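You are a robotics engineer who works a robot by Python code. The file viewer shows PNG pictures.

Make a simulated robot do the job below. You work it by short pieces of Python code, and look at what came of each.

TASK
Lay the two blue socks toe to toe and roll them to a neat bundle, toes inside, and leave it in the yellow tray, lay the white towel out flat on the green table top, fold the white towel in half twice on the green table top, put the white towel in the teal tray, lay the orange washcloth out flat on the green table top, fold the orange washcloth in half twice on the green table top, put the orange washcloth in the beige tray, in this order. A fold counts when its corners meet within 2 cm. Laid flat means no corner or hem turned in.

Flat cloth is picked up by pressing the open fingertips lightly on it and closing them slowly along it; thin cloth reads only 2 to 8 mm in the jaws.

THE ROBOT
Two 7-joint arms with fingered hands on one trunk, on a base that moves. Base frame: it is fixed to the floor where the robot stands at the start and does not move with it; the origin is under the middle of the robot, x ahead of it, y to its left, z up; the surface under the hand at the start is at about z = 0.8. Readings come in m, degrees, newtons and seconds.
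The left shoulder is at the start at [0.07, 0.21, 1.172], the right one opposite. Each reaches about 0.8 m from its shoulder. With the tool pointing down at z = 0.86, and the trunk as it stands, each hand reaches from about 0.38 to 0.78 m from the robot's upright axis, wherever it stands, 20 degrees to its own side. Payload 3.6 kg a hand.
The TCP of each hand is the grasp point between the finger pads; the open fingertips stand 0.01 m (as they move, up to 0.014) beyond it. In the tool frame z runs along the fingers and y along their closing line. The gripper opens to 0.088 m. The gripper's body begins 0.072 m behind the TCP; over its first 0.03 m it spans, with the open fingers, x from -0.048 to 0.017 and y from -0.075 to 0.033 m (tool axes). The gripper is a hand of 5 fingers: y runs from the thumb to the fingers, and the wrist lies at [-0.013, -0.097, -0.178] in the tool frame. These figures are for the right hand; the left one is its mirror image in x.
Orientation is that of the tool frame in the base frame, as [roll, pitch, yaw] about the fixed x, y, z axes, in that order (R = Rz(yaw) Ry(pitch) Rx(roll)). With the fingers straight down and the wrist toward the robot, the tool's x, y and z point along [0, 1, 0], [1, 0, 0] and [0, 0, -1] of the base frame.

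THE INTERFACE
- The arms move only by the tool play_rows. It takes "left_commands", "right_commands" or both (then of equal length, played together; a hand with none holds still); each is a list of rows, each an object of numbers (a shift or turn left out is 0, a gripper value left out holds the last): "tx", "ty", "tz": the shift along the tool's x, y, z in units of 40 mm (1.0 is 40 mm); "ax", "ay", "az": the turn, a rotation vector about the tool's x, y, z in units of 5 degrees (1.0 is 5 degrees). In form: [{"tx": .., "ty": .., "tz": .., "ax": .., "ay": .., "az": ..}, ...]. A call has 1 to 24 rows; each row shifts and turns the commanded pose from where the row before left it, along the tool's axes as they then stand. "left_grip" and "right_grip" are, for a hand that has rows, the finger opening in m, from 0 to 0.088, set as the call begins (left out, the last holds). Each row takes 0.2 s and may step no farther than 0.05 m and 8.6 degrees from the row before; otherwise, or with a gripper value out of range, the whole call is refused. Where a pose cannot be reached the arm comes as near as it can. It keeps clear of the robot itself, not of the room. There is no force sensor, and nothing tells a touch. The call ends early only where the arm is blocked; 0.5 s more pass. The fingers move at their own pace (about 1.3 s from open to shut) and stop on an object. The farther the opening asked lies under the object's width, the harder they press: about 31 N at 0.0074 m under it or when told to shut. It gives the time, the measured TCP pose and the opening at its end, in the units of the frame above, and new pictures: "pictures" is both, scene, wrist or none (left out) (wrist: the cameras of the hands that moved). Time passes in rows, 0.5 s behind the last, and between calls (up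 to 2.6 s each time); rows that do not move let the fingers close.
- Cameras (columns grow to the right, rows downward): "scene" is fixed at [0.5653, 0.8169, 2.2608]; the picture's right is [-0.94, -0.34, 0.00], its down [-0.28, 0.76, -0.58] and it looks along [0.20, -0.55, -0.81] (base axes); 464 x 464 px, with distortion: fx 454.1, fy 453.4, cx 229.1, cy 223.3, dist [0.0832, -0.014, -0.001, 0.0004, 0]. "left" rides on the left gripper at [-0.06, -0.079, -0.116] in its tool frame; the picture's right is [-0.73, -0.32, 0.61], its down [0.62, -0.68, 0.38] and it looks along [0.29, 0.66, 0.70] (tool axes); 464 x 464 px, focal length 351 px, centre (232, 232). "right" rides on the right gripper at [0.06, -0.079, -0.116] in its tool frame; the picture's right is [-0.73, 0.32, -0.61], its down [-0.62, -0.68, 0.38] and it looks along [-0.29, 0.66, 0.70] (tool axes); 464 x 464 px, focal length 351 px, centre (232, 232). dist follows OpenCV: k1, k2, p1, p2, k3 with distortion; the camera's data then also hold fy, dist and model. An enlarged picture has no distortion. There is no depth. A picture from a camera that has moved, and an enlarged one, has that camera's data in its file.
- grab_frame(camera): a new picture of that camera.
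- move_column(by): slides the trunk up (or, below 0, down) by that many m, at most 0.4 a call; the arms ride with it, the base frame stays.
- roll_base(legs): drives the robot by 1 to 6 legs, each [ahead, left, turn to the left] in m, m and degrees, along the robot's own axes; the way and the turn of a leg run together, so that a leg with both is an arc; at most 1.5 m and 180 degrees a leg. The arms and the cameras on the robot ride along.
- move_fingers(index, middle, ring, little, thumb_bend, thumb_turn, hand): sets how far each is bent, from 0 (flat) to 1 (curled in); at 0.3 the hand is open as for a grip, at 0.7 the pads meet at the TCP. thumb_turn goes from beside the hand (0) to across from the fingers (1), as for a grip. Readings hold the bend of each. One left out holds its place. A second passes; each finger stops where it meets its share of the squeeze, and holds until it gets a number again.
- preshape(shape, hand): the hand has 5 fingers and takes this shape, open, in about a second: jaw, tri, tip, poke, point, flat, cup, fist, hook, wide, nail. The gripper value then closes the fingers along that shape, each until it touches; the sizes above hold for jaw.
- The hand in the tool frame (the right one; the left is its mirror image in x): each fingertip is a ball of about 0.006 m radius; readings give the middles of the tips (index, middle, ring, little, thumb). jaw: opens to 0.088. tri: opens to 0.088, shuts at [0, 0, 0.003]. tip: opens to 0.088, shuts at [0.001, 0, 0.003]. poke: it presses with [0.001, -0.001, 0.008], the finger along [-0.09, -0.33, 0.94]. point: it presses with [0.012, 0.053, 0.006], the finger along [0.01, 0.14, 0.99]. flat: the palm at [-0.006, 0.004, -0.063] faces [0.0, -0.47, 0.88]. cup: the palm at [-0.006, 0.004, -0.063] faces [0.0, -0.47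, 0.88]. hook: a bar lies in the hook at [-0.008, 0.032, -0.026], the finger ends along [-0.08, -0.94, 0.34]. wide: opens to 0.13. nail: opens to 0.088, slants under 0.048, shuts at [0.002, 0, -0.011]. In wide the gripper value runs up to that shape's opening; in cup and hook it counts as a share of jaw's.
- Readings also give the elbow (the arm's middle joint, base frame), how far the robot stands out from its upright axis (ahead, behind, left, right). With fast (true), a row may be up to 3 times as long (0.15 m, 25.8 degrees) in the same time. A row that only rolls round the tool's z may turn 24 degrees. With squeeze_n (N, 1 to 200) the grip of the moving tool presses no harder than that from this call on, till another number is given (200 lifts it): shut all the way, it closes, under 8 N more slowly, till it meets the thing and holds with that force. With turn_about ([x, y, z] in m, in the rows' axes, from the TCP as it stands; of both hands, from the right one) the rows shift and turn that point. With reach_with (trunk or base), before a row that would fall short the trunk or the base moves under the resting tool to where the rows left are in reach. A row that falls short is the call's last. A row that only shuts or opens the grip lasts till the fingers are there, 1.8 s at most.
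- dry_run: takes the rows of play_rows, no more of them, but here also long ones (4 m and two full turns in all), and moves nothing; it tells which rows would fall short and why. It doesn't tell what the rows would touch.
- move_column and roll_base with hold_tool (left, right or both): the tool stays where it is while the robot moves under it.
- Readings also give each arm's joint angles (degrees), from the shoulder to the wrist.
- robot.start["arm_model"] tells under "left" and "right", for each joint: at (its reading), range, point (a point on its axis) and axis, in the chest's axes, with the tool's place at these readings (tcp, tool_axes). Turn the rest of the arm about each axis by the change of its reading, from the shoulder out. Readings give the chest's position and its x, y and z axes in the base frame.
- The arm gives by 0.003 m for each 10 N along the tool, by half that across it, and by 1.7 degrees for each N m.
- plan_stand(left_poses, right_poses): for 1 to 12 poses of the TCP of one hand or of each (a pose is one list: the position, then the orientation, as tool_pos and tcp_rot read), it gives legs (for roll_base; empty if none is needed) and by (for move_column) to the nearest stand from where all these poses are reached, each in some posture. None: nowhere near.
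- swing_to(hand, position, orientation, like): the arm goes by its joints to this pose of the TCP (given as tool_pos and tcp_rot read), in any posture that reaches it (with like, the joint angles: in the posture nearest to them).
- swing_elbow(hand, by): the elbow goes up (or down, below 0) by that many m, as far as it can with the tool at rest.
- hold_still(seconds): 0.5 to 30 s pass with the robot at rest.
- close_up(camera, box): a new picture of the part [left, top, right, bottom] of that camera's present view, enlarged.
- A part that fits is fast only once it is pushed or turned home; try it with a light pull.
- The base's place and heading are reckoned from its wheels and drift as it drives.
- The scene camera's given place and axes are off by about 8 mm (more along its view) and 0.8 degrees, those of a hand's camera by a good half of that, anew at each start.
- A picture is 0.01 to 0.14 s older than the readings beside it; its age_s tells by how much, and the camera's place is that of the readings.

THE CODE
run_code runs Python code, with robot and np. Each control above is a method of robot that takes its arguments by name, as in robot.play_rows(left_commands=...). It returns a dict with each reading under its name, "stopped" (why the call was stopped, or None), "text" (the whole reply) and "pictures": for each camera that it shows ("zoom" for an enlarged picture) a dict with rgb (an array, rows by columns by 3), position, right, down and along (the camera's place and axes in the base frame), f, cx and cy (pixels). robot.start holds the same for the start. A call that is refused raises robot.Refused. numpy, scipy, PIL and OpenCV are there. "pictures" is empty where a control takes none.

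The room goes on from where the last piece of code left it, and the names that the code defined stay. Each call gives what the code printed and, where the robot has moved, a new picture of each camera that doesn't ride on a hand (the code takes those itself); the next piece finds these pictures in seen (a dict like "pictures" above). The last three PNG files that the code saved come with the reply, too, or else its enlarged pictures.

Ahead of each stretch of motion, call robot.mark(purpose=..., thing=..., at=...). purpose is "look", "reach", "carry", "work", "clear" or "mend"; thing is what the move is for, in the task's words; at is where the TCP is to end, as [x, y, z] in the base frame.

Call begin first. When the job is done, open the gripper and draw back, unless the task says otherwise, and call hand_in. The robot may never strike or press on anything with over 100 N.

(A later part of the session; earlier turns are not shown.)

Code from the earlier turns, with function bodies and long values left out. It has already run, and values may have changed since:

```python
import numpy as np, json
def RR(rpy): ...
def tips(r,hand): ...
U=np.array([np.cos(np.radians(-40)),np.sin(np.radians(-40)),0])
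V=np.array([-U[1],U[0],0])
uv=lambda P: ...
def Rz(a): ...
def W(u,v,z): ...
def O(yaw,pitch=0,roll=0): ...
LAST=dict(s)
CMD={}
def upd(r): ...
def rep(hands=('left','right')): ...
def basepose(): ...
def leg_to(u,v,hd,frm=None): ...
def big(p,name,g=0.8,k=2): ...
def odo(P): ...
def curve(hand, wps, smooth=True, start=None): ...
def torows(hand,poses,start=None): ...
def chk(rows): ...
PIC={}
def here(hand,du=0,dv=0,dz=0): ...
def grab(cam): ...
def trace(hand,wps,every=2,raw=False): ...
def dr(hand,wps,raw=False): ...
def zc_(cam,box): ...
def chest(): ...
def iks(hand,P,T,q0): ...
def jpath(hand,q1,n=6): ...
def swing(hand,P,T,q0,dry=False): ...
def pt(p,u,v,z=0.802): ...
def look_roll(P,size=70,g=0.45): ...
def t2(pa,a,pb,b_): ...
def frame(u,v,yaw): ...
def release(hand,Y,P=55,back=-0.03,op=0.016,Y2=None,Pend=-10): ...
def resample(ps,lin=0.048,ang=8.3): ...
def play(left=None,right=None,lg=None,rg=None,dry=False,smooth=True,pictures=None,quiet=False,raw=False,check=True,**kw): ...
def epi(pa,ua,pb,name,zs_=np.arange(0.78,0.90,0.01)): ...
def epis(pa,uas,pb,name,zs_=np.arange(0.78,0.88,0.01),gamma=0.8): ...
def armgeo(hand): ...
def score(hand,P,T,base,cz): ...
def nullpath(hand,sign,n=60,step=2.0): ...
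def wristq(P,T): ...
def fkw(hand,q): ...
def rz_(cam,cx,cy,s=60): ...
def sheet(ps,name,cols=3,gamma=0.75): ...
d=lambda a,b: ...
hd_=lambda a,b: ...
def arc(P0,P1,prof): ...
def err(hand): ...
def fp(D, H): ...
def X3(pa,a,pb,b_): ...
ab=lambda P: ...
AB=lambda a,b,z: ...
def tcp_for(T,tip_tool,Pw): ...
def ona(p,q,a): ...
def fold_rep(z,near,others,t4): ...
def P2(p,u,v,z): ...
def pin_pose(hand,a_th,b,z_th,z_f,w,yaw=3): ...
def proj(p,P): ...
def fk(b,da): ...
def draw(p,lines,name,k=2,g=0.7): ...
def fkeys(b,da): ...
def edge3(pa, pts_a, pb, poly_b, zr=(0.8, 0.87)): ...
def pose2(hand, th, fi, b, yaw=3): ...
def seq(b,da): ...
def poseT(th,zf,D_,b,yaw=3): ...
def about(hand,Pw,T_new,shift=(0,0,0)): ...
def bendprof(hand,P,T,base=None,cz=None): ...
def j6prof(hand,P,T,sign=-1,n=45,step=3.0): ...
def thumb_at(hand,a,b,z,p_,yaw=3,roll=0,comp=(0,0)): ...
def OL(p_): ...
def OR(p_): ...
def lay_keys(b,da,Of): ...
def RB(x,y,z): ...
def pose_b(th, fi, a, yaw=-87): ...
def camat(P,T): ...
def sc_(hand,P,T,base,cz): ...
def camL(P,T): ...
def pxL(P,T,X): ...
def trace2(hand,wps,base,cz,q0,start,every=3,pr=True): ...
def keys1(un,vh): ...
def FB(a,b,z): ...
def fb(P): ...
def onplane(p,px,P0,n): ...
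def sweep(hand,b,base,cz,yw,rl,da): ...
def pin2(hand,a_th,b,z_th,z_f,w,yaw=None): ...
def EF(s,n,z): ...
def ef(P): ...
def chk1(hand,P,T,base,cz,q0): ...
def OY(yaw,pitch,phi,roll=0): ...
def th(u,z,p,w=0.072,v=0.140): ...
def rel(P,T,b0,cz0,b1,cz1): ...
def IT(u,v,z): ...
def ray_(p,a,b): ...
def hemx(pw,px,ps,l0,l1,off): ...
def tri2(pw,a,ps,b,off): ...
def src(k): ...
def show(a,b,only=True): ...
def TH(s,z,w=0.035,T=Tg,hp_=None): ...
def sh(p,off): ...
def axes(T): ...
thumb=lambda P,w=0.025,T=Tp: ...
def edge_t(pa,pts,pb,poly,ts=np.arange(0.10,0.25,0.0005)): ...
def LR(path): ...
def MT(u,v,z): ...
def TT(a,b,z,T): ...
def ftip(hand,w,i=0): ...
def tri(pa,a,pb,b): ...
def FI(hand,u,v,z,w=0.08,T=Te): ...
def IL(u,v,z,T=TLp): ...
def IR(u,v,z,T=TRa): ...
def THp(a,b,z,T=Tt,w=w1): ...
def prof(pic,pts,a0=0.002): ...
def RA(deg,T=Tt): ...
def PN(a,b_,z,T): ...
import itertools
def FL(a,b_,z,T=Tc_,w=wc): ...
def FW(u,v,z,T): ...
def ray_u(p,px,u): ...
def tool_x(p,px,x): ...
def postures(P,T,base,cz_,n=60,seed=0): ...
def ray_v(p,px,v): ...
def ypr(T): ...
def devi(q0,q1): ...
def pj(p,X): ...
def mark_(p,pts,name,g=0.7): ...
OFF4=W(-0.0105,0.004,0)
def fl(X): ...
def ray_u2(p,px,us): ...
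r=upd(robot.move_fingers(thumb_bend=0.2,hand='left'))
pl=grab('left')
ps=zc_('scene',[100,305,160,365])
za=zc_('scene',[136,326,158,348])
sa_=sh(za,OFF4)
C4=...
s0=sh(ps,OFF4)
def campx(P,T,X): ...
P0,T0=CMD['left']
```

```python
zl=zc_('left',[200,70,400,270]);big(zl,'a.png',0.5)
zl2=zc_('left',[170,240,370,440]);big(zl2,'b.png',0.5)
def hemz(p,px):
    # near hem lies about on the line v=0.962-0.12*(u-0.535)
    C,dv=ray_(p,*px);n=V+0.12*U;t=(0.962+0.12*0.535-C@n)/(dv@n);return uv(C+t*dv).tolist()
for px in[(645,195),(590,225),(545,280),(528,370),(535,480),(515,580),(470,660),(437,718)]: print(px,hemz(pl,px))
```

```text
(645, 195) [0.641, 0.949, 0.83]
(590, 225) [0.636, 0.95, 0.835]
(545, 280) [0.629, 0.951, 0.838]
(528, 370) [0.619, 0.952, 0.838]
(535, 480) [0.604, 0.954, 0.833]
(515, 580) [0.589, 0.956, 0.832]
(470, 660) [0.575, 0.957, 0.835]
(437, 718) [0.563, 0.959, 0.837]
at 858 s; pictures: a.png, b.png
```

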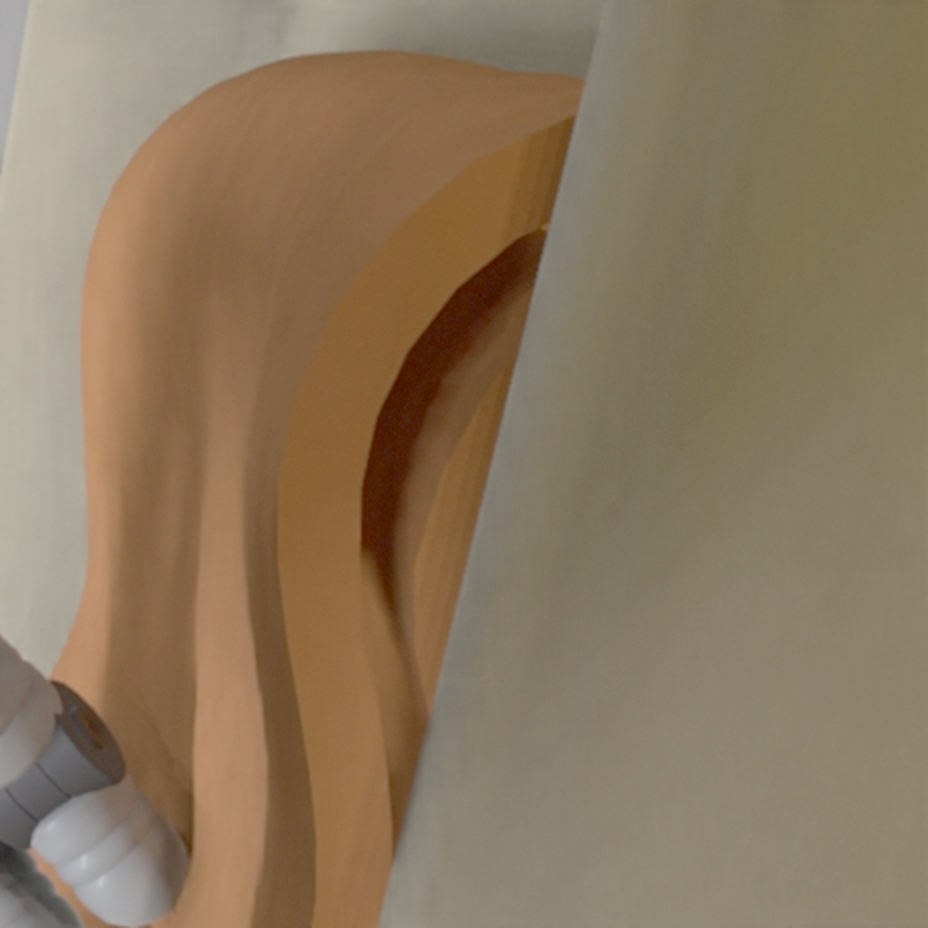

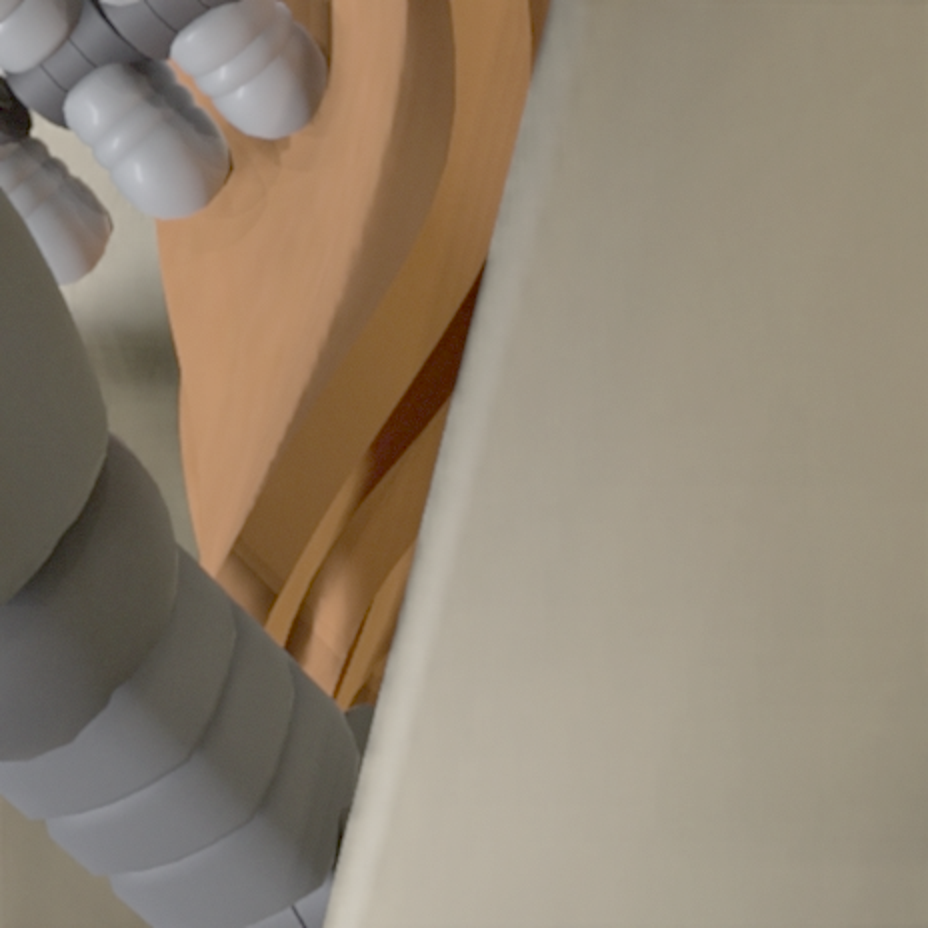

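```python
wl=[(1,P0+W(0,-0.004,0.007),T0),(2,P0+W(0.004,-0.012,0.032),O(78,-18,33)),(2,P0+W(0.014,-0.03,0.06),O(83,-18,31))]
print([uv(P+T@np.array([0.0053,-0.0559,-0.0023])).tolist() for P,T in curve('left',wl)])
print([campx(wl[-1][1],wl[-1][2],W(*X))[0] for X in[(0.65,0.947,0.82),(0.62,0.95,0.838),(0.58,0.955,0.815),(0.52,0.962,0.81)]])
if play(left=wl,dry=True):
    robot.mark(purpose='clear',thing='orange washcloth',at=list(map(float,wl[-1][1])))
    r=play(left=wl,pictures='wrist')
    pl=PIC['left'];big(pl,'l.png',0.6)
    ps=zc_('scene',[100,305,160,365]);big(ps,'s.png',0.7)
    za=zc_('scene',[136,326,158,348]);big(za,'b.png',0.7)
```

```text
[[0.536, 0.947, 0.824], [0.539, 0.943, 0.835], [0.542, 0.938, 0.848], [0.549, 0.929, 0.862], [0.557, 0.918, 0.876]]
[[984, 364], [805, 494], [798, 659], [698, 821]]
5 rows: every row is in reach
t 859.5 stopped None base [0.46  0.227 0.1  ] chest z 1.219
  left [0.5786 0.9692 0.8869] (83, 16, 31) err mm [ 2.5 -0.8  0.9] w 0.0611 q [-20, 23, 61, 97, 161, 67, -161] elb [0.453 0.583 0.959] bend [0.58, 0.58, 0.58, 0.58, 0.15, 1.0] tipz [0.8867 0.8942 0.9039 0.9194 0.8765]
at 859 s; pictures: scene, l.png, s.png, b.png
```

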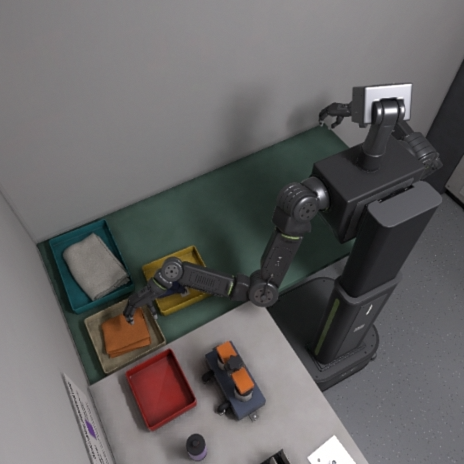

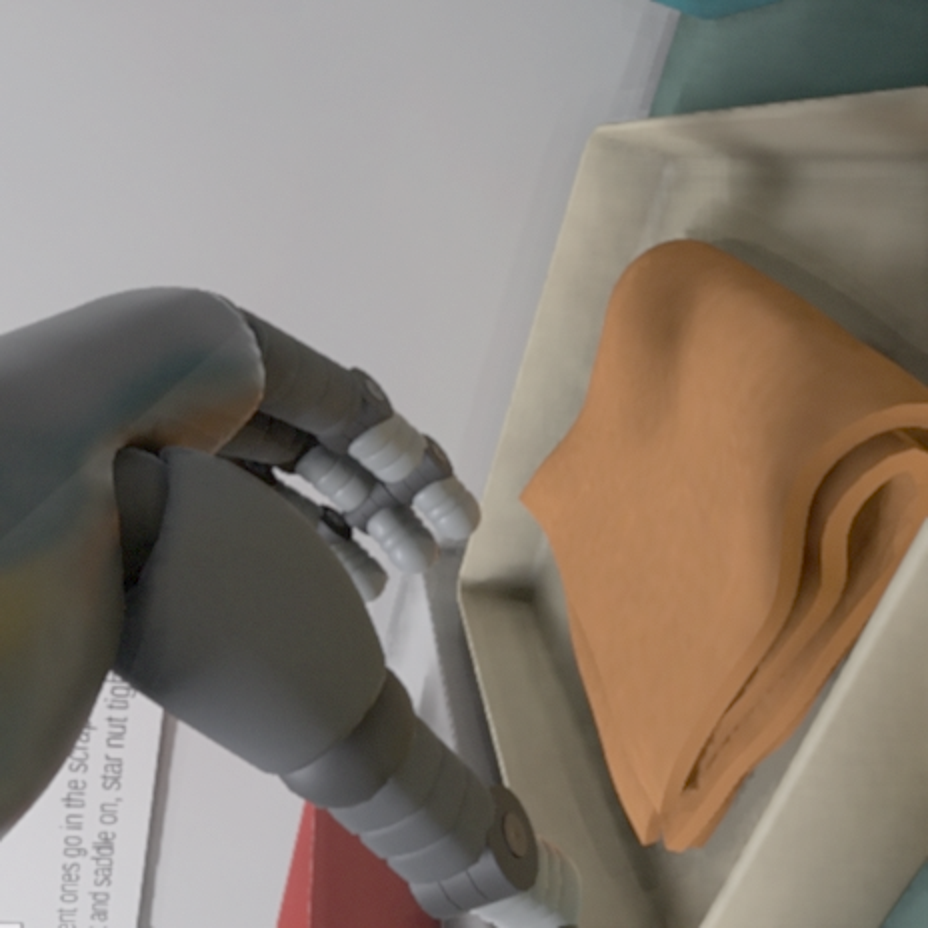

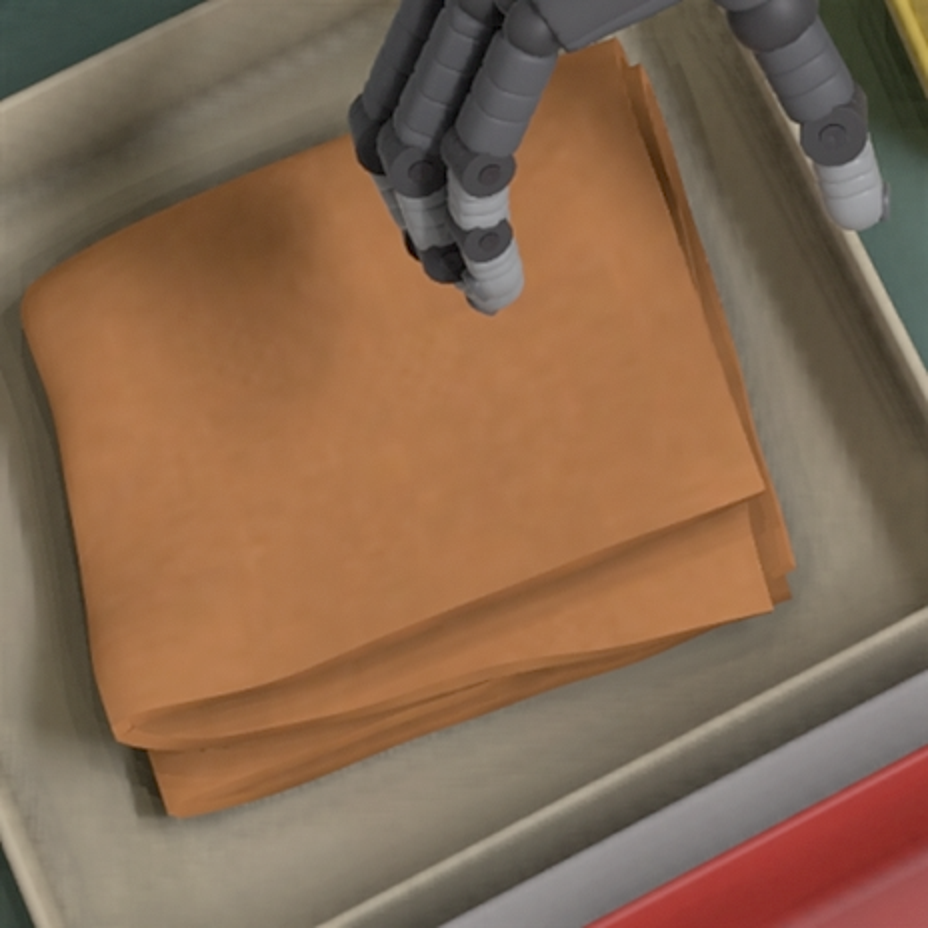

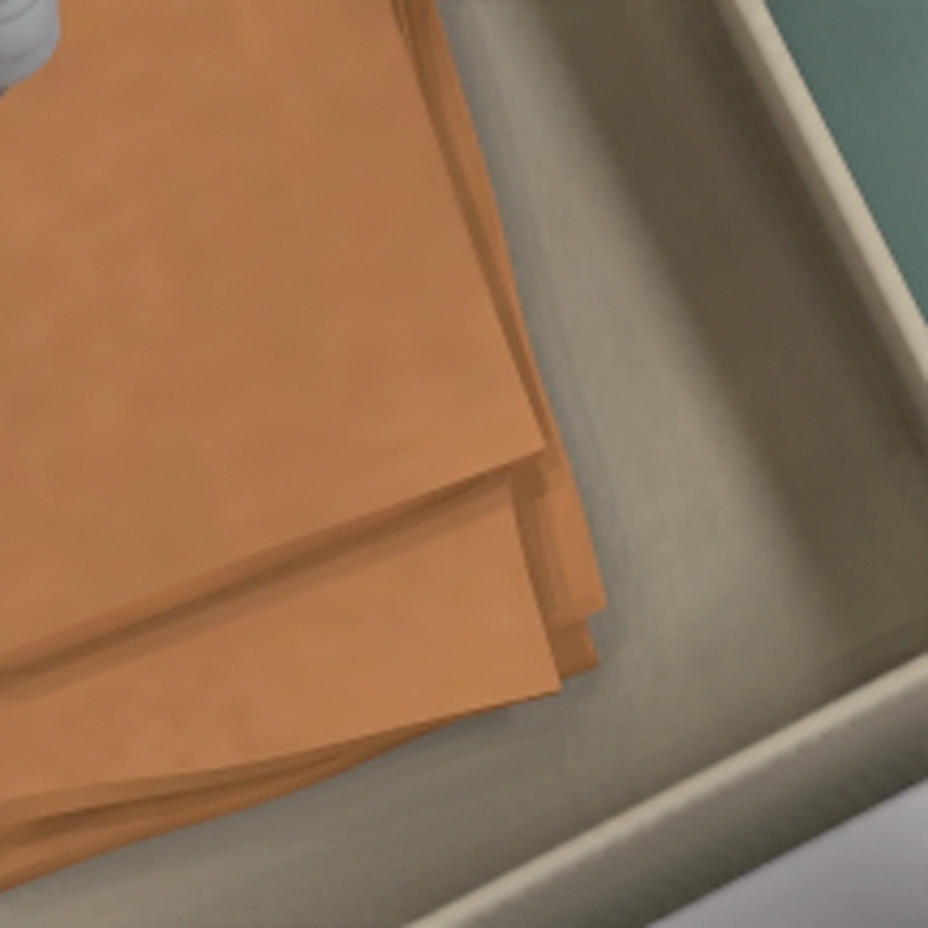

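```python
zl=zc_('left',[300,360,390,450]);big(zl,'a.png',0.6)
zl2=zc_('left',[344,190,464,310]);big(zl2,'b.png',0.6)
sa_=sh(za,OFF4)
C4={n:P2(sa_,*p,z) for n,p,z in[('bot',(597,662),0.8055),('3rd',(605,605),0.811),('2nd',(560,686),0.8165),('top',(544,447),0.8225)]}
print({k:uv(v).tolist() for k,v in C4.items()})
for p,q in itertools.combinations(C4,2): dd=C4[p]-C4[q];print(p,q,'xy %.1f  3D %.1f mm'%(1000*np.linalg.norm(dd[:2]),1000*np.linalg.norm(dd)))
```

```text
{'bot': [0.515, 0.963, 0.805], '3rd': [0.518, 0.96, 0.811], '2nd': [0.51, 0.967, 0.816], 'top': [0.532, 0.959, 0.822]}
bot 3rd xy 4.3  3D 7.0 mm
bot 2nd xy 6.9  3D 13.0 mm
bot top xy 17.6  3D 24.5 mm
3rd 2nd xy 11.2  3D 12.5 mm
3rd top xy 14.2  3D 18.2 mm
2nd top xy 23.9  3D 24.6 mm
at 859 s; pictures: a.png, b.png
```

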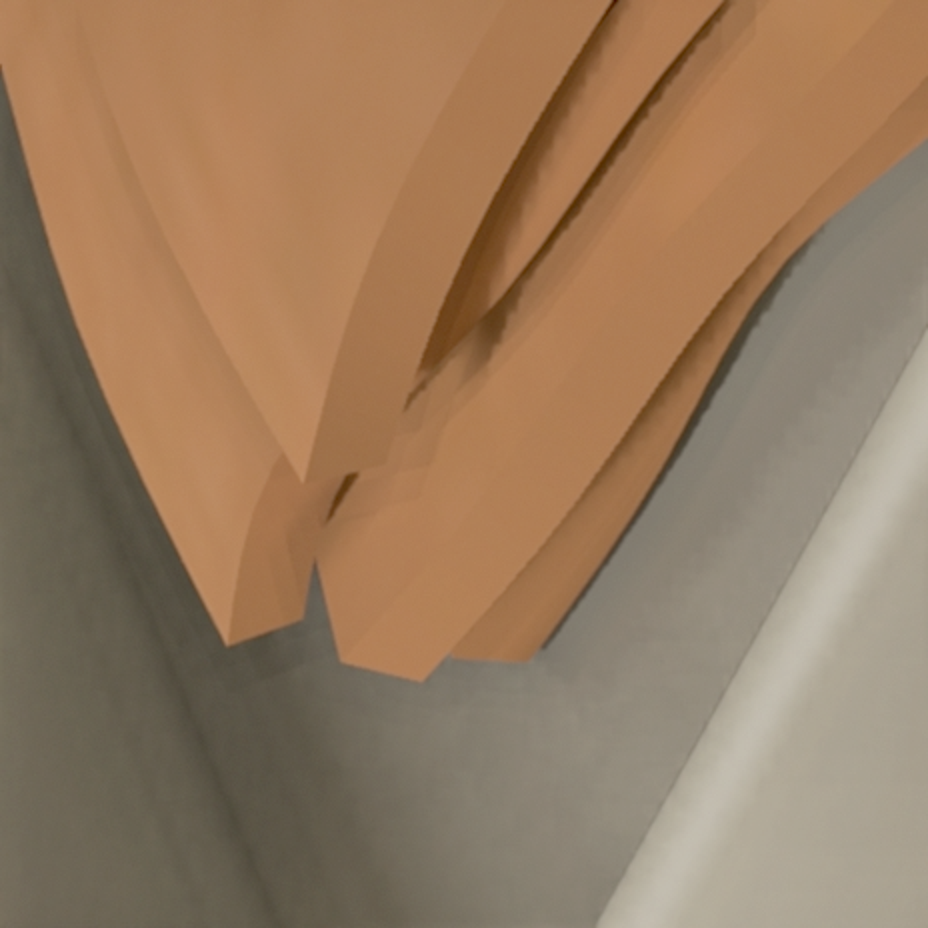

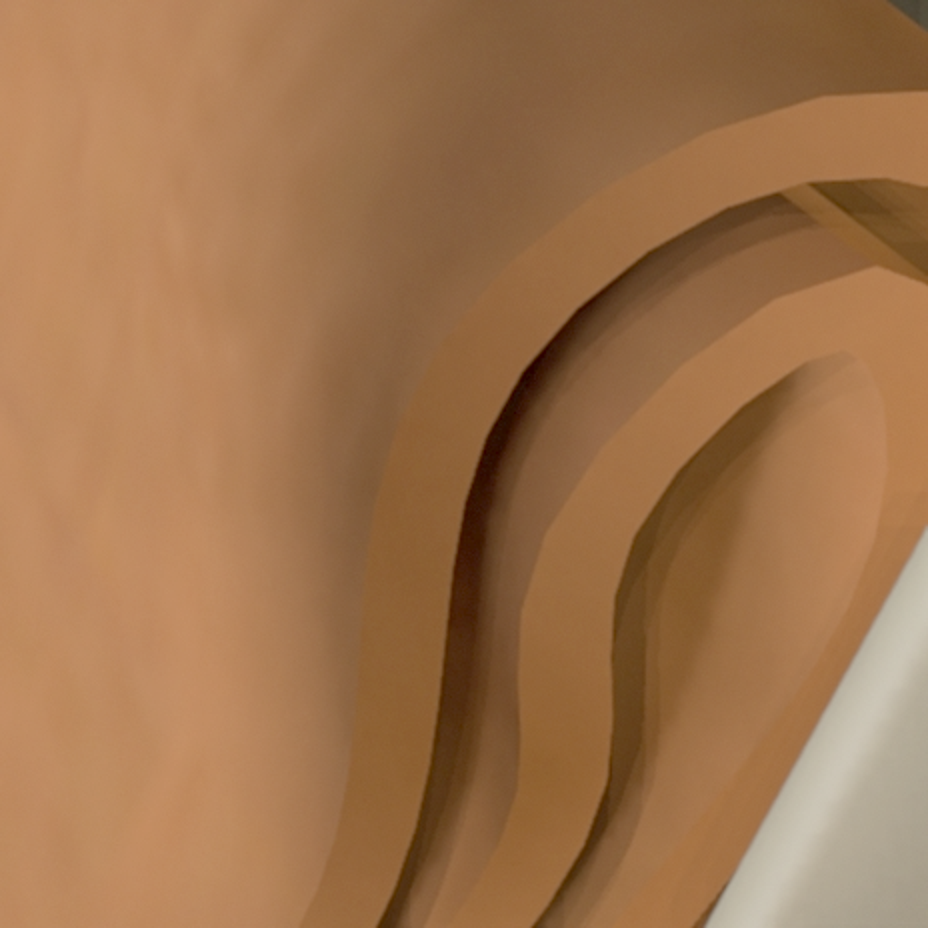

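```python
C4={}
for nm,a,b_ in[('top',(303,480),(544,443)),('2nd',(228,645),(560,685)),('3rd',(343,661),(605,603)),('bot',(530,661),(598,668))]:
    X,e=tri(zl,a,sa_,b_);C4[nm]=X;print(nm,uv(X),round(float(e),4))
for p,q in itertools.combinations(C4,2): dd=C4[p]-C4[q];print(p,q,'xy %.1f  3D %.1f mm'%(1000*np.linalg.norm(dd[:2]),1000*np.linalg.norm(dd)))
b=basepose();cz=LAST['chest position'][2]
for nm,P,T in[('A0',W(0.543,0.975,0.826),O(0,-12,22)),('A20',W(0.543,0.98,0.826),O(15,-12,25)),('B',W(0.543,0.975,0.826),O(165,10,-10)),('B2',W(0.543,0.975,0.826),O(150,5,0))]:
    print(nm)
    for e,q in postures(P,T,b,cz,30):
        if abs(q[0])<110: print('  ',e,q.round(0))
```

```text
top [0.531 0.958 0.825] 0.0011
2nd [0.509 0.967 0.817] 0.0017
3rd [0.516 0.96  0.816] 0.0
bot [0.515 0.962 0.804] 0.0015
top 2nd xy 23.4  3D 24.8 mm
top 3rd xy 15.0  3D 17.6 mm
top bot xy 16.9  3D 27.3 mm
2nd 3rd xy 9.8  3D 9.8 mm
2nd bot xy 7.0  3D 14.9 mm
3rd bot xy 2.9  3D 12.6 mm
A0
   [0.362 0.671 1.102] [-60.  45.  51.  53. -36.  48.  60.]
   [0.362 0.669 1.099] [-59.  44.  52.  53. -39.  48.  61.]
   [0.366 0.66  1.078] [-53.  41.  59.  53. -53.  52.  66.]
   [0.371 0.653 1.063] [ -49.   39.   64.   53.  118.  -56. -111.]
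   [0.375 0.65  1.055] [ -46.   39.   67.   53.  112.  -58. -110.]
   [0.378 0.7   1.152] [ 105.  125. -147.   53.    6.   44.   40.]
   [0.378 0.648 1.05 ] [ -44.   38.   69.   53.  109.  -59. -109.]
   [0.381 0.647 1.046] [-43.  38.  71.  53. -74.  61.  71.]
   [0.384 0.646 1.042] [ -41.   37.   72.   53.  104.  -62. -109.]
   [0.405 0.64  1.021] [-33.  36.  82.  53. -91.  69.  72.]
   [0.425 0.639 1.009] [ -26.   35.   89.   53. -102.   75.   72.]
   [0.435 0.639 1.004] [ -23.   35.   92.   53. -107.   77.   71.]
   [0.449 0.64  0.999] [ -19.   36.   97.   53. -114.   81.   70.]
   [0.45  0.64  0.999] [ -19.   36.   97.   53.   66.  -81. -110.]
   [0.493 0.743 1.184] [ 105.   95.  147.   53.  -93.  -67. -166.]
   [0.493 0.743 1.184] [ 105.   95.  147.   53.  -93.  -67. -166.]
A20
   [0.336 0.652 1.105] [-64.  40.  51.  68. -42.  25.  74.]
   [0.336 0.651 1.104] [-64.  39.  52.  68. -44.  26.  75.]
   [0.336 0.648 1.099] [-62.  39.  53.  68. -47.  27.  77.]
   [0.339 0.638 1.079] [-57.  36.  57.  68. 120. -31. -97.]
   [0.344 0.629 1.061] [-53.  34.  61.  68. 110. -35. -93.]
   [0.346 0.627 1.057] [-51.  33.  63.  68. -72.  36.  87.]
   [0.353 0.621 1.042] [-47.  31.  66.  68. -79.  40.  89.]
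   [0.355 0.688 1.165] [ 100.  129. -142.   68. -160.  -22. -148.]
   [0.374 0.704 1.186] [  93.  123. -147.   68.   45.   26.   17.]
   [0.374 0.704 1.186] [  93.  123. -147.   68. -135.  -26. -163.]
   [0.396 0.604 0.995] [ -31.   27.   81.   68. -101.   55.   89.]
   [0.417 0.602 0.982] [-25.  27.  86.  68.  72. -61. -93.]
   [0.441 0.602 0.972] [ -19.   27.   92.   68. -116.   66.   85.]
   [0.455 0.603 0.968] [ -16.   27.   95.   68. -120.   69.   83.]
   [0.506 0.612 0.965] [  -3.   29.  107.   68. -135.   79.   76.]
   [0.515 0.614 0.966] [  -1.   30.  109.   68.   42.  -80. -106.]
   [0.545 0.745 1.195] [  93.   84.  147.   68.  -64.  -67. -172.]
   [0.545 0.745 1.195] [  93.   84.  147.   68.  -64.  -67. -172.]
   [0.545 0.745 1.195] [  93.   84.  147.   68.  -64.  -67. -172.]
   [0.545 0.745 1.195] [  93.   84.  147.   68.  -64.  -67. -172.]
B
   [0.417 0.712 1.129] [ -60.   59.   44.   70. -127.   76.  -46.]
   [0.417 0.713 1.132] [ -60.   59.   44.   70. -127.   76.  -46.]
   [0.42  0.717 1.142] [ -64.   61.   43.   70. -124.   74.  -44.]
   [0.421 0.719 1.146] [ -65.   62.   43.   70. -122.   73.  -44.]
   [0.505 0.746 1.235] [  37.  100. -104.   70.  -85.   45.  -36.]
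   [0.534 0.746 1.245] [ -0. 100. -77.  70. -74.  38. -38.]
   [0.622 0.624 0.991] [ 23.  32.  94.  70. -46. -80.  70.]
   [0.624 0.731 1.239] [-66. 112. -43.  70. -20.  22. -66.]
   [0.625 0.624 0.993] [  24.   32.   94.   70.  132.   79. -111.]
   [0.629 0.624 0.995] [  25.   32.   95.   70.  131.   79. -112.]
   [0.638 0.625 1.   ] [ 27.  32.  97.  70. -52. -77.  67.]
   [0.644 0.724 1.23 ] [106.  64. 137.  70.  -0.  21. -80.]
   [0.651 0.627 1.008] [ 31.  32. 100.  70. -56. -74.  65.]
   [0.66  0.717 1.218] [ 99.  61. 137.  70.  18.  22. -93.]
   [0.663 0.716 1.217] [ 98.  60. 136.  70.  21.  22. -95.]
   [0.675 0.709 1.205] [  93.   58.  135.   70.   35.   24. -104.]
   [0.699 0.647 1.07 ] [ 52.  38. 114.  70. -79. -57.  57.]
   [0.702 0.686 1.161] [  77.   49.  129.   70.   68.   34. -120.]
   [0.706 0.679 1.146] [  73.   47.  127.   70.   75.   38. -122.]
B2
   [0.436 0.721 1.135] [ -58.   63.   40.   66. -126.   77.  -63.]
   [0.437 0.722 1.139] [ -59.   64.   39.   66. -125.   77.  -63.]
   [0.444 0.728 1.156] [ -66.   67.   39.   66. -119.   73.  -60.]
   [0.524 0.747 1.23 ] [ 19.  98. -88.  66. -82.  47. -55.]
   [0.53  0.747 1.232] [  9.  98. -80.  66. -80.  46. -55.]
   [0.546 0.746 1.236] [-15.  99. -62.  66. -73.  42. -57.]
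   [0.617 0.733 1.234] [-66. 110. -39.  66. -34.  29. -74.]
   [0.617 0.733 1.234] [-66. 110. -39.  66. -34.  29. -74.]
   [0.617 0.632 0.996] [ 22.  33.  91.  66. -49. -80.  56.]
   [0.623 0.632 0.999] [  24.   33.   92.   66.  129.   79. -125.]
   [0.631 0.729 1.229] [108.  67. 141.  66. 158. -27.  99.]
   [0.631 0.632 1.003] [ 26.  33.  94.  66. -54. -77.  54.]
   [0.632 0.632 1.003] [ 26.  34.  94.  66. -54. -77.  54.]
   [0.637 0.727 1.226] [106.  66. 141.  66. -17.  27. -84.]
   [0.645 0.723 1.222] [102.  64. 141.  66.  -9.  26. -89.]
   [0.657 0.718 1.214] [ 98.  62. 140.  66.   3.  26. -97.]
   [0.659 0.717 1.212] [ 97.  61. 139.  66.   6.  26. -98.]
   [0.678 0.706 1.194] [  89.   57.  136.   66.   28.   28. -112.]
   [0.689 0.647 1.058] [ 48.  37. 111.  66. -80. -60.  46.]
   [0.704 0.662 1.101] [ 60.  42. 120.  66. -96. -49.  45.]
   [0.704 0.677 1.136] [  70.   46.  126.   66.   69.   40. -132.]
   [0.705 0.675 1.131] [  68.   46.  125.   66.   71.   41. -132.]
at 859 s; pictures: none, as the robot has not moved
```

```python
Pm=np.array(LAST['left_tool_pos']);Tm=RR(LAST['left_tcp_rot']);s0=sh(ps,OFF4)
def tool_x(p,px,x):
    C,dv=ray_(p,*px);C=Tm.T@(C-Pm);dv=Tm.T@dv;t=(x-C[0])/dv[0];return C+t*dv
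print('little',[tool_x(s0,px,0.040).round(3).tolist() for px in[(520,30),(489,173),(489,242),(494,285)]])
print('ring',[tool_x(s0,px,0.028).round(3).tolist() for px in[(480,10),(413,172),(445,262)]])
print('thumb',[tool_x(s0,px,0.011).round(3).tolist() for px in[(770,15),(833,138),(852,200)]])
print('near hem top',[hemz(pl,px) for px in[(800,480),(783,560),(775,615),(720,695),(675,760),(660,812)]])
print(np.array(LAST['left_fingertips']))
for yw,pt_,ro in[(150,10,0),(150,10,-8),(145,10,8),(155,10,5),(140,10,0)]:
    T=O(yw,pt_,ro);Tm_=O(118,-6,ro*0.5+12)
    wl=[(5,W(0.565,0.975,0.885),Tm_),(5,W(0.545,0.977,0.86),T),(2,W(0.543,0.977,0.828),T)]
    o=trace2('left',wl,b,cz,LAST['left_joint angles'],CMD['left'],pr=False)
    print(yw,pt_,ro,o[-1][0].round(0),round(o[-1][2],1),o[-1][3]);play(left=wl,dry=True)
```

```text
little [[0.04, 0.02, -0.067], [0.04, 0.025, -0.035], [0.04, 0.025, -0.019], [0.04, 0.023, -0.009]]
ring [[0.028, 0.026, -0.065], [0.028, 0.038, -0.029], [0.028, 0.032, -0.008]]
thumb [[0.011, -0.035, -0.049], [0.011, -0.049, -0.019], [0.011, -0.054, -0.003]]
near hem top [[0.623, 0.951, 0.837], [0.606, 0.953, 0.831], [0.592, 0.955, 0.825], [0.568, 0.958, 0.825], [0.545, 0.961, 0.825], [0.525, 0.963, 0.82]]
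[[-0.0049  0.0195  0.0036]
 [ 0.0088  0.0191  0.003 ]
 [ 0.0233  0.0192  0.0003]
 [ 0.0357  0.0215 -0.0101]
 [ 0.0053 -0.0559 -0.0023]]
150 10 0 [  52.   42.  115.   64.   98.   60. -138.] 0.0 [0.686 0.663 1.079]
13 rows: every row is in reach
150 10 -8 [  46.   36.  111.   73.  115.   60. -142.] 0.0 [0.687 0.641 1.049]
13 rows: every row is in reach
145 10 8 [  54.   46.  117.   56.   87.   61. -138.] 0.0 [0.676 0.678 1.093]
13 rows: every row is in reach
155 10 5 [  55.   47.  118.   55.   84.   62. -127.] 0.0 [0.675 0.681 1.099]
13 rows: every row is in reach
140 10 0 [  45.   38.  110.   68.  112.   63. -150.] 0.0 [0.678 0.651 1.054]
13 rows: every row is in reach
at 859 s; pictures: scene
```

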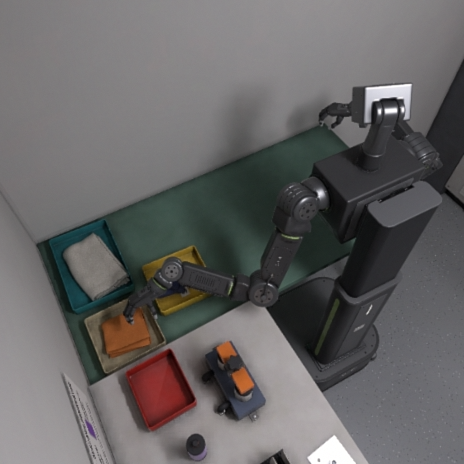

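```python
Tp=O(155,9,8)
robot.mark(purpose='mend',thing='orange washcloth: corners',at=list(map(float,W(0.543,0.981,0.828))))
r=upd(robot.move_fingers(index=0.53,middle=0.53,ring=1.0,little=1.0,thumb_bend=0.49,hand='left'))
ft=np.array(LAST['left_fingertips']);print(ft,LAST['left_bend'])
Pp=tcp_for(Tp,ft[0],W(0.519,0.995,0.8205))
print([uv(Pp+Tp@f).tolist() for f in ft])
wl=[(5,W(0.566,0.977,0.885),O(120,-5,18)),(5,Pp+W(0.002,0,0.03),Tp),(2,Pp+W(0,0,0.012),Tp)]
if play(left=wl,dry=True):
    r=play(left=wl,pictures='wrist')
    tp=tips(LAST,'left');print([uv(t).tolist() for t in tp])
    pl=PIC['left'];big(pl,'l.png',0.6)
    ps=zc_('scene',[115,310,165,360]);mark_(sh(ps,OFF4),tp,'s.png')
```

```text
[[-0.0047  0.0236  0.003 ]
 [ 0.0089  0.0251  0.0028]
 [ 0.0198 -0.0206 -0.0332]
 [ 0.0275 -0.017  -0.0329]
 [ 0.0009 -0.0294  0.002 ]] [0.53, 0.53, 0.89, 0.87, 0.51, 1.0]
[[0.519, 0.995, 0.82], [0.512, 0.983, 0.822], [0.546, 0.962, 0.866], [0.539, 0.957, 0.866], [0.565, 0.969, 0.83]]
13 rows: every row is in reach
t 864.1 stopped None base [0.46  0.227 0.1  ] chest z 1.2188
  left [0.5391 0.9828 0.8387] (155, -9, 8) err mm [ 1.   0.8 -1. ] w 0.0394 q [38, 46, 104, 50, 104, 77, -125] elb [0.645 0.677 1.064] bend [0.53, 0.53, 1.0, 1.0, 0.5, 1.0] tipz [0.8314 0.8329 0.8945 0.8982 0.8414]
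[[0.519, 0.997, 0.831], [0.513, 0.984, 0.833], [0.533, 0.971, 0.894], [0.528, 0.964, 0.898], [0.566, 0.97, 0.841]]
at 864 s; pictures: scene, l.png, s.png
```

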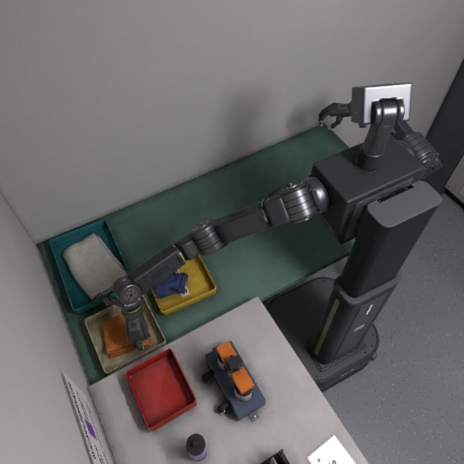

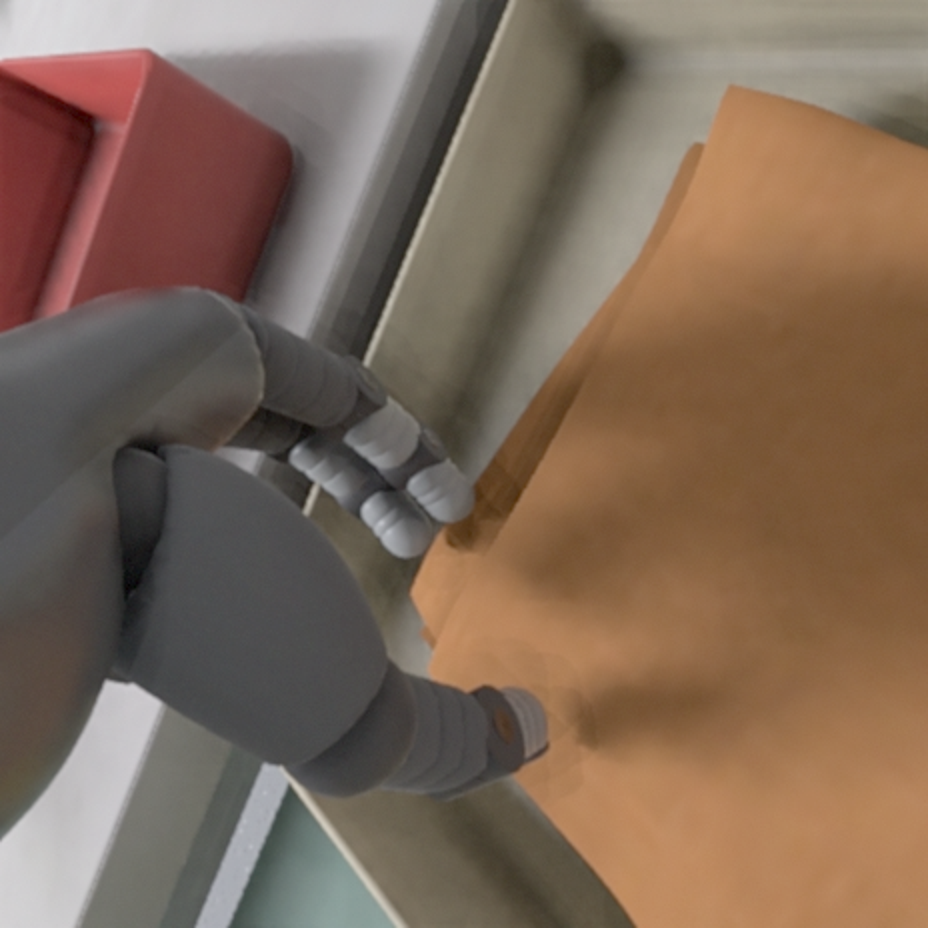

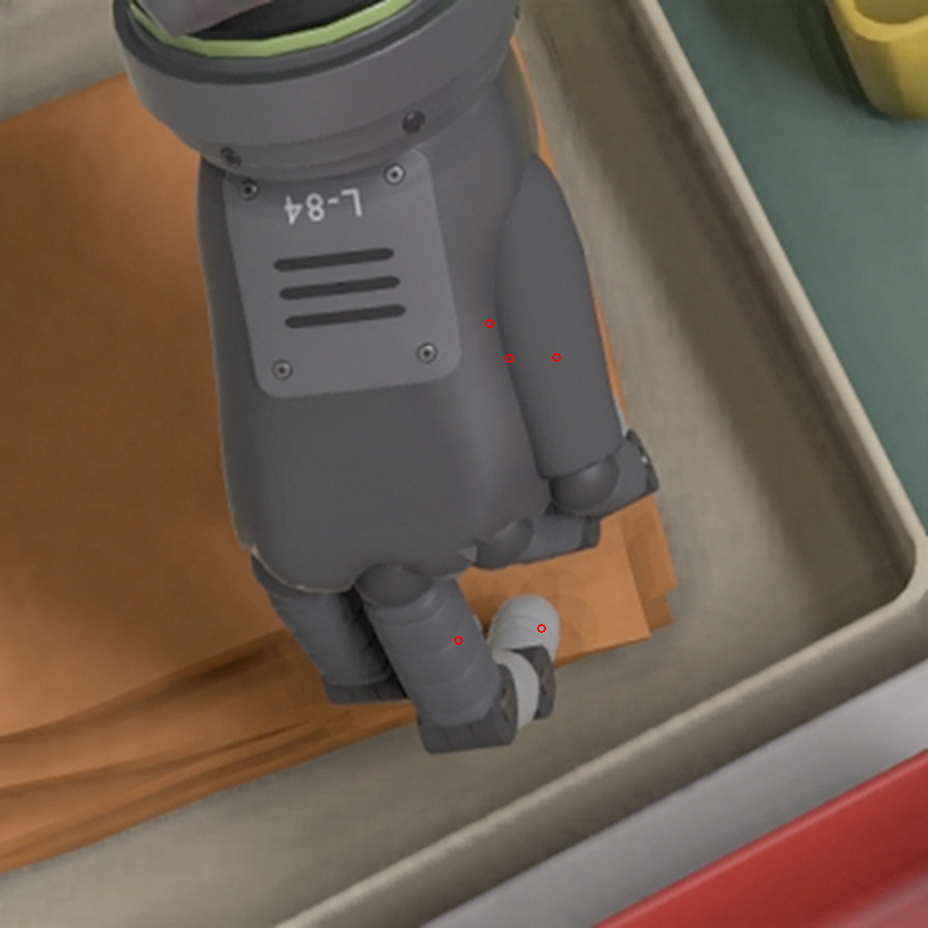

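```python
print('2nd hem',[uv(P2(pl,*p,0.8185)).tolist() for p in[(411,597),(440,535),(480,478),(540,390)]])
print('top hem',[uv(P2(pl,*p,0.8255)).tolist() for p in[(430,672),(460,597),(520,500),(575,400)]])
print('near hem',[uv(P2(pl,*p,0.8255)).tolist() for p in[(520,785),(590,865)]])
print('rim',[uv(P2(pl,*p,0.835)).tolist() for p in[(510,5),(440,180),(370,355),(310,505)]])
zl=zc_('left',[170,220,330,380]);mark_(zl,[W(0.521,0.996,0.817),W(0.515,0.983,0.817),W(0.568,0.969,0.825)],'a.png',0.6)
```

```text
2nd hem [[0.513, 0.964, 0.818], [0.513, 0.983, 0.818], [0.517, 1.001, 0.818], [0.522, 1.026, 0.818]]
top hem [[0.534, 0.957, 0.826], [0.532, 0.976, 0.826], [0.536, 1.002, 0.826], [0.538, 1.028, 0.826]]
near hem [[0.566, 0.952, 0.826], [0.586, 0.951, 0.826]]
rim [[0.476, 1.11, 0.835], [0.477, 1.064, 0.835], [0.479, 1.016, 0.835], [0.48, 0.973, 0.835]]
at 864 s; pictures: a.png
```

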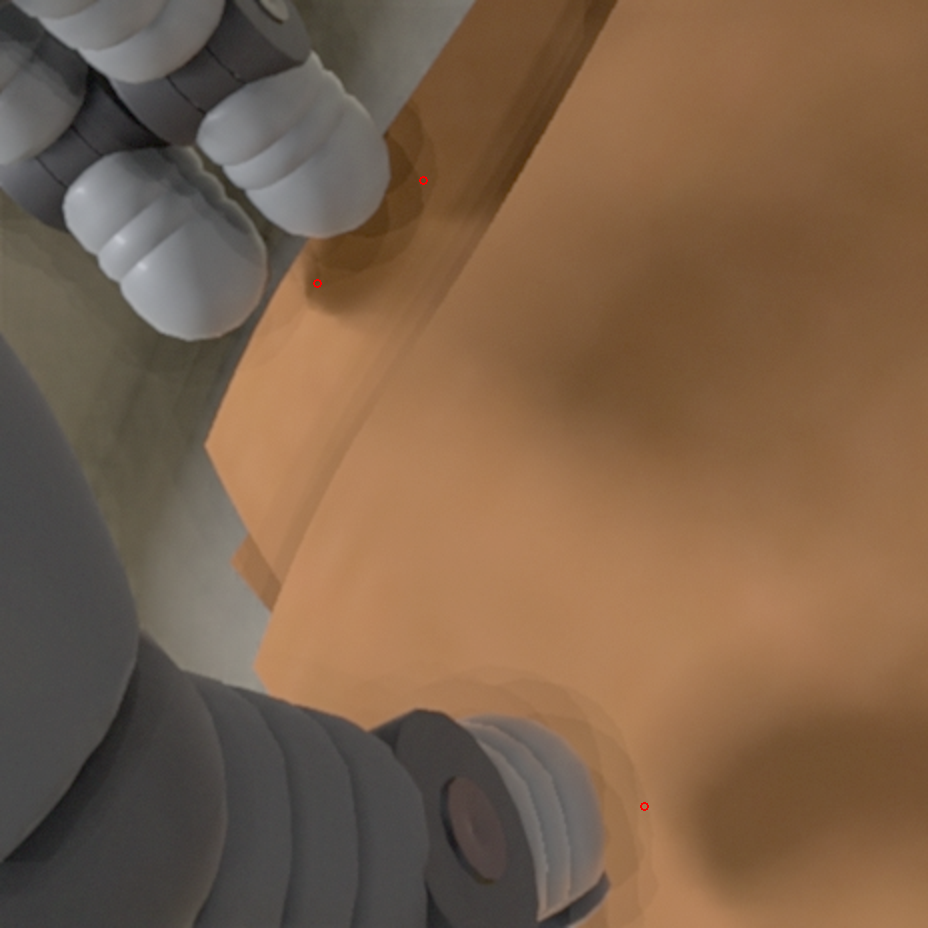

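```python
Pq=Pp+W(0.002,-0.003,0.0008)
robot.mark(purpose='mend',thing='orange washcloth: corners',at=list(map(float,Pq)))
r=play(left=[(2,Pq,Tp)],pictures='wrist');print([uv(t).tolist() for t in tips(LAST,'left')])
big(PIC['left'],'l0.png',0.6)
r=upd(robot.move_fingers(thumb_bend=0.63,hand='left'));rep(('left',))
print([uv(t).tolist() for t in tips(LAST,'left')])
pl=grab('left');big(pl,'l.png',0.6)
za=zc_('scene',[136,326,158,348]);big(za,'b.png',0.7)
```

```text
t 864.9 stopped None base [0.46  0.227 0.1  ] chest z 1.2189
  left [0.542  0.9781 0.8283] (155, -9, 8) err mm [ 1.9 -0.9 -0.2] w 0.0394 q [42, 46, 108, 50, 99, 73, -124] elb [0.652 0.678 1.068] bend [0.53, 0.53, 1.0, 1.0, 0.5, 1.0] tipz [0.821  0.8225 0.8841 0.8878 0.8309]
[[0.522, 0.992, 0.821], [0.516, 0.979, 0.823], [0.536, 0.966, 0.884], [0.531, 0.959, 0.888], [0.568, 0.965, 0.831]]
t 866.0 stopped None base [0.46  0.227 0.1  ] chest z 1.2189
  left [0.5421 0.978  0.8284] (155, -9, 8) err mm [ 2.  -1.  -0.1] w 0.0256 q [42, 46, 108, 50, 99, 73, -124] elb [0.651 0.674 1.07 ] bend [0.53, 0.53, 1.0, 1.0, 0.61, 1.0] tipz [0.8211 0.8227 0.8842 0.888  0.8285]
[[0.522, 0.992, 0.821], [0.516, 0.979, 0.823], [0.537, 0.966, 0.884], [0.531, 0.959, 0.888], [0.558, 0.972, 0.829]]
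at 866 s; pictures: scene, l0.png, l.png, b.png
```

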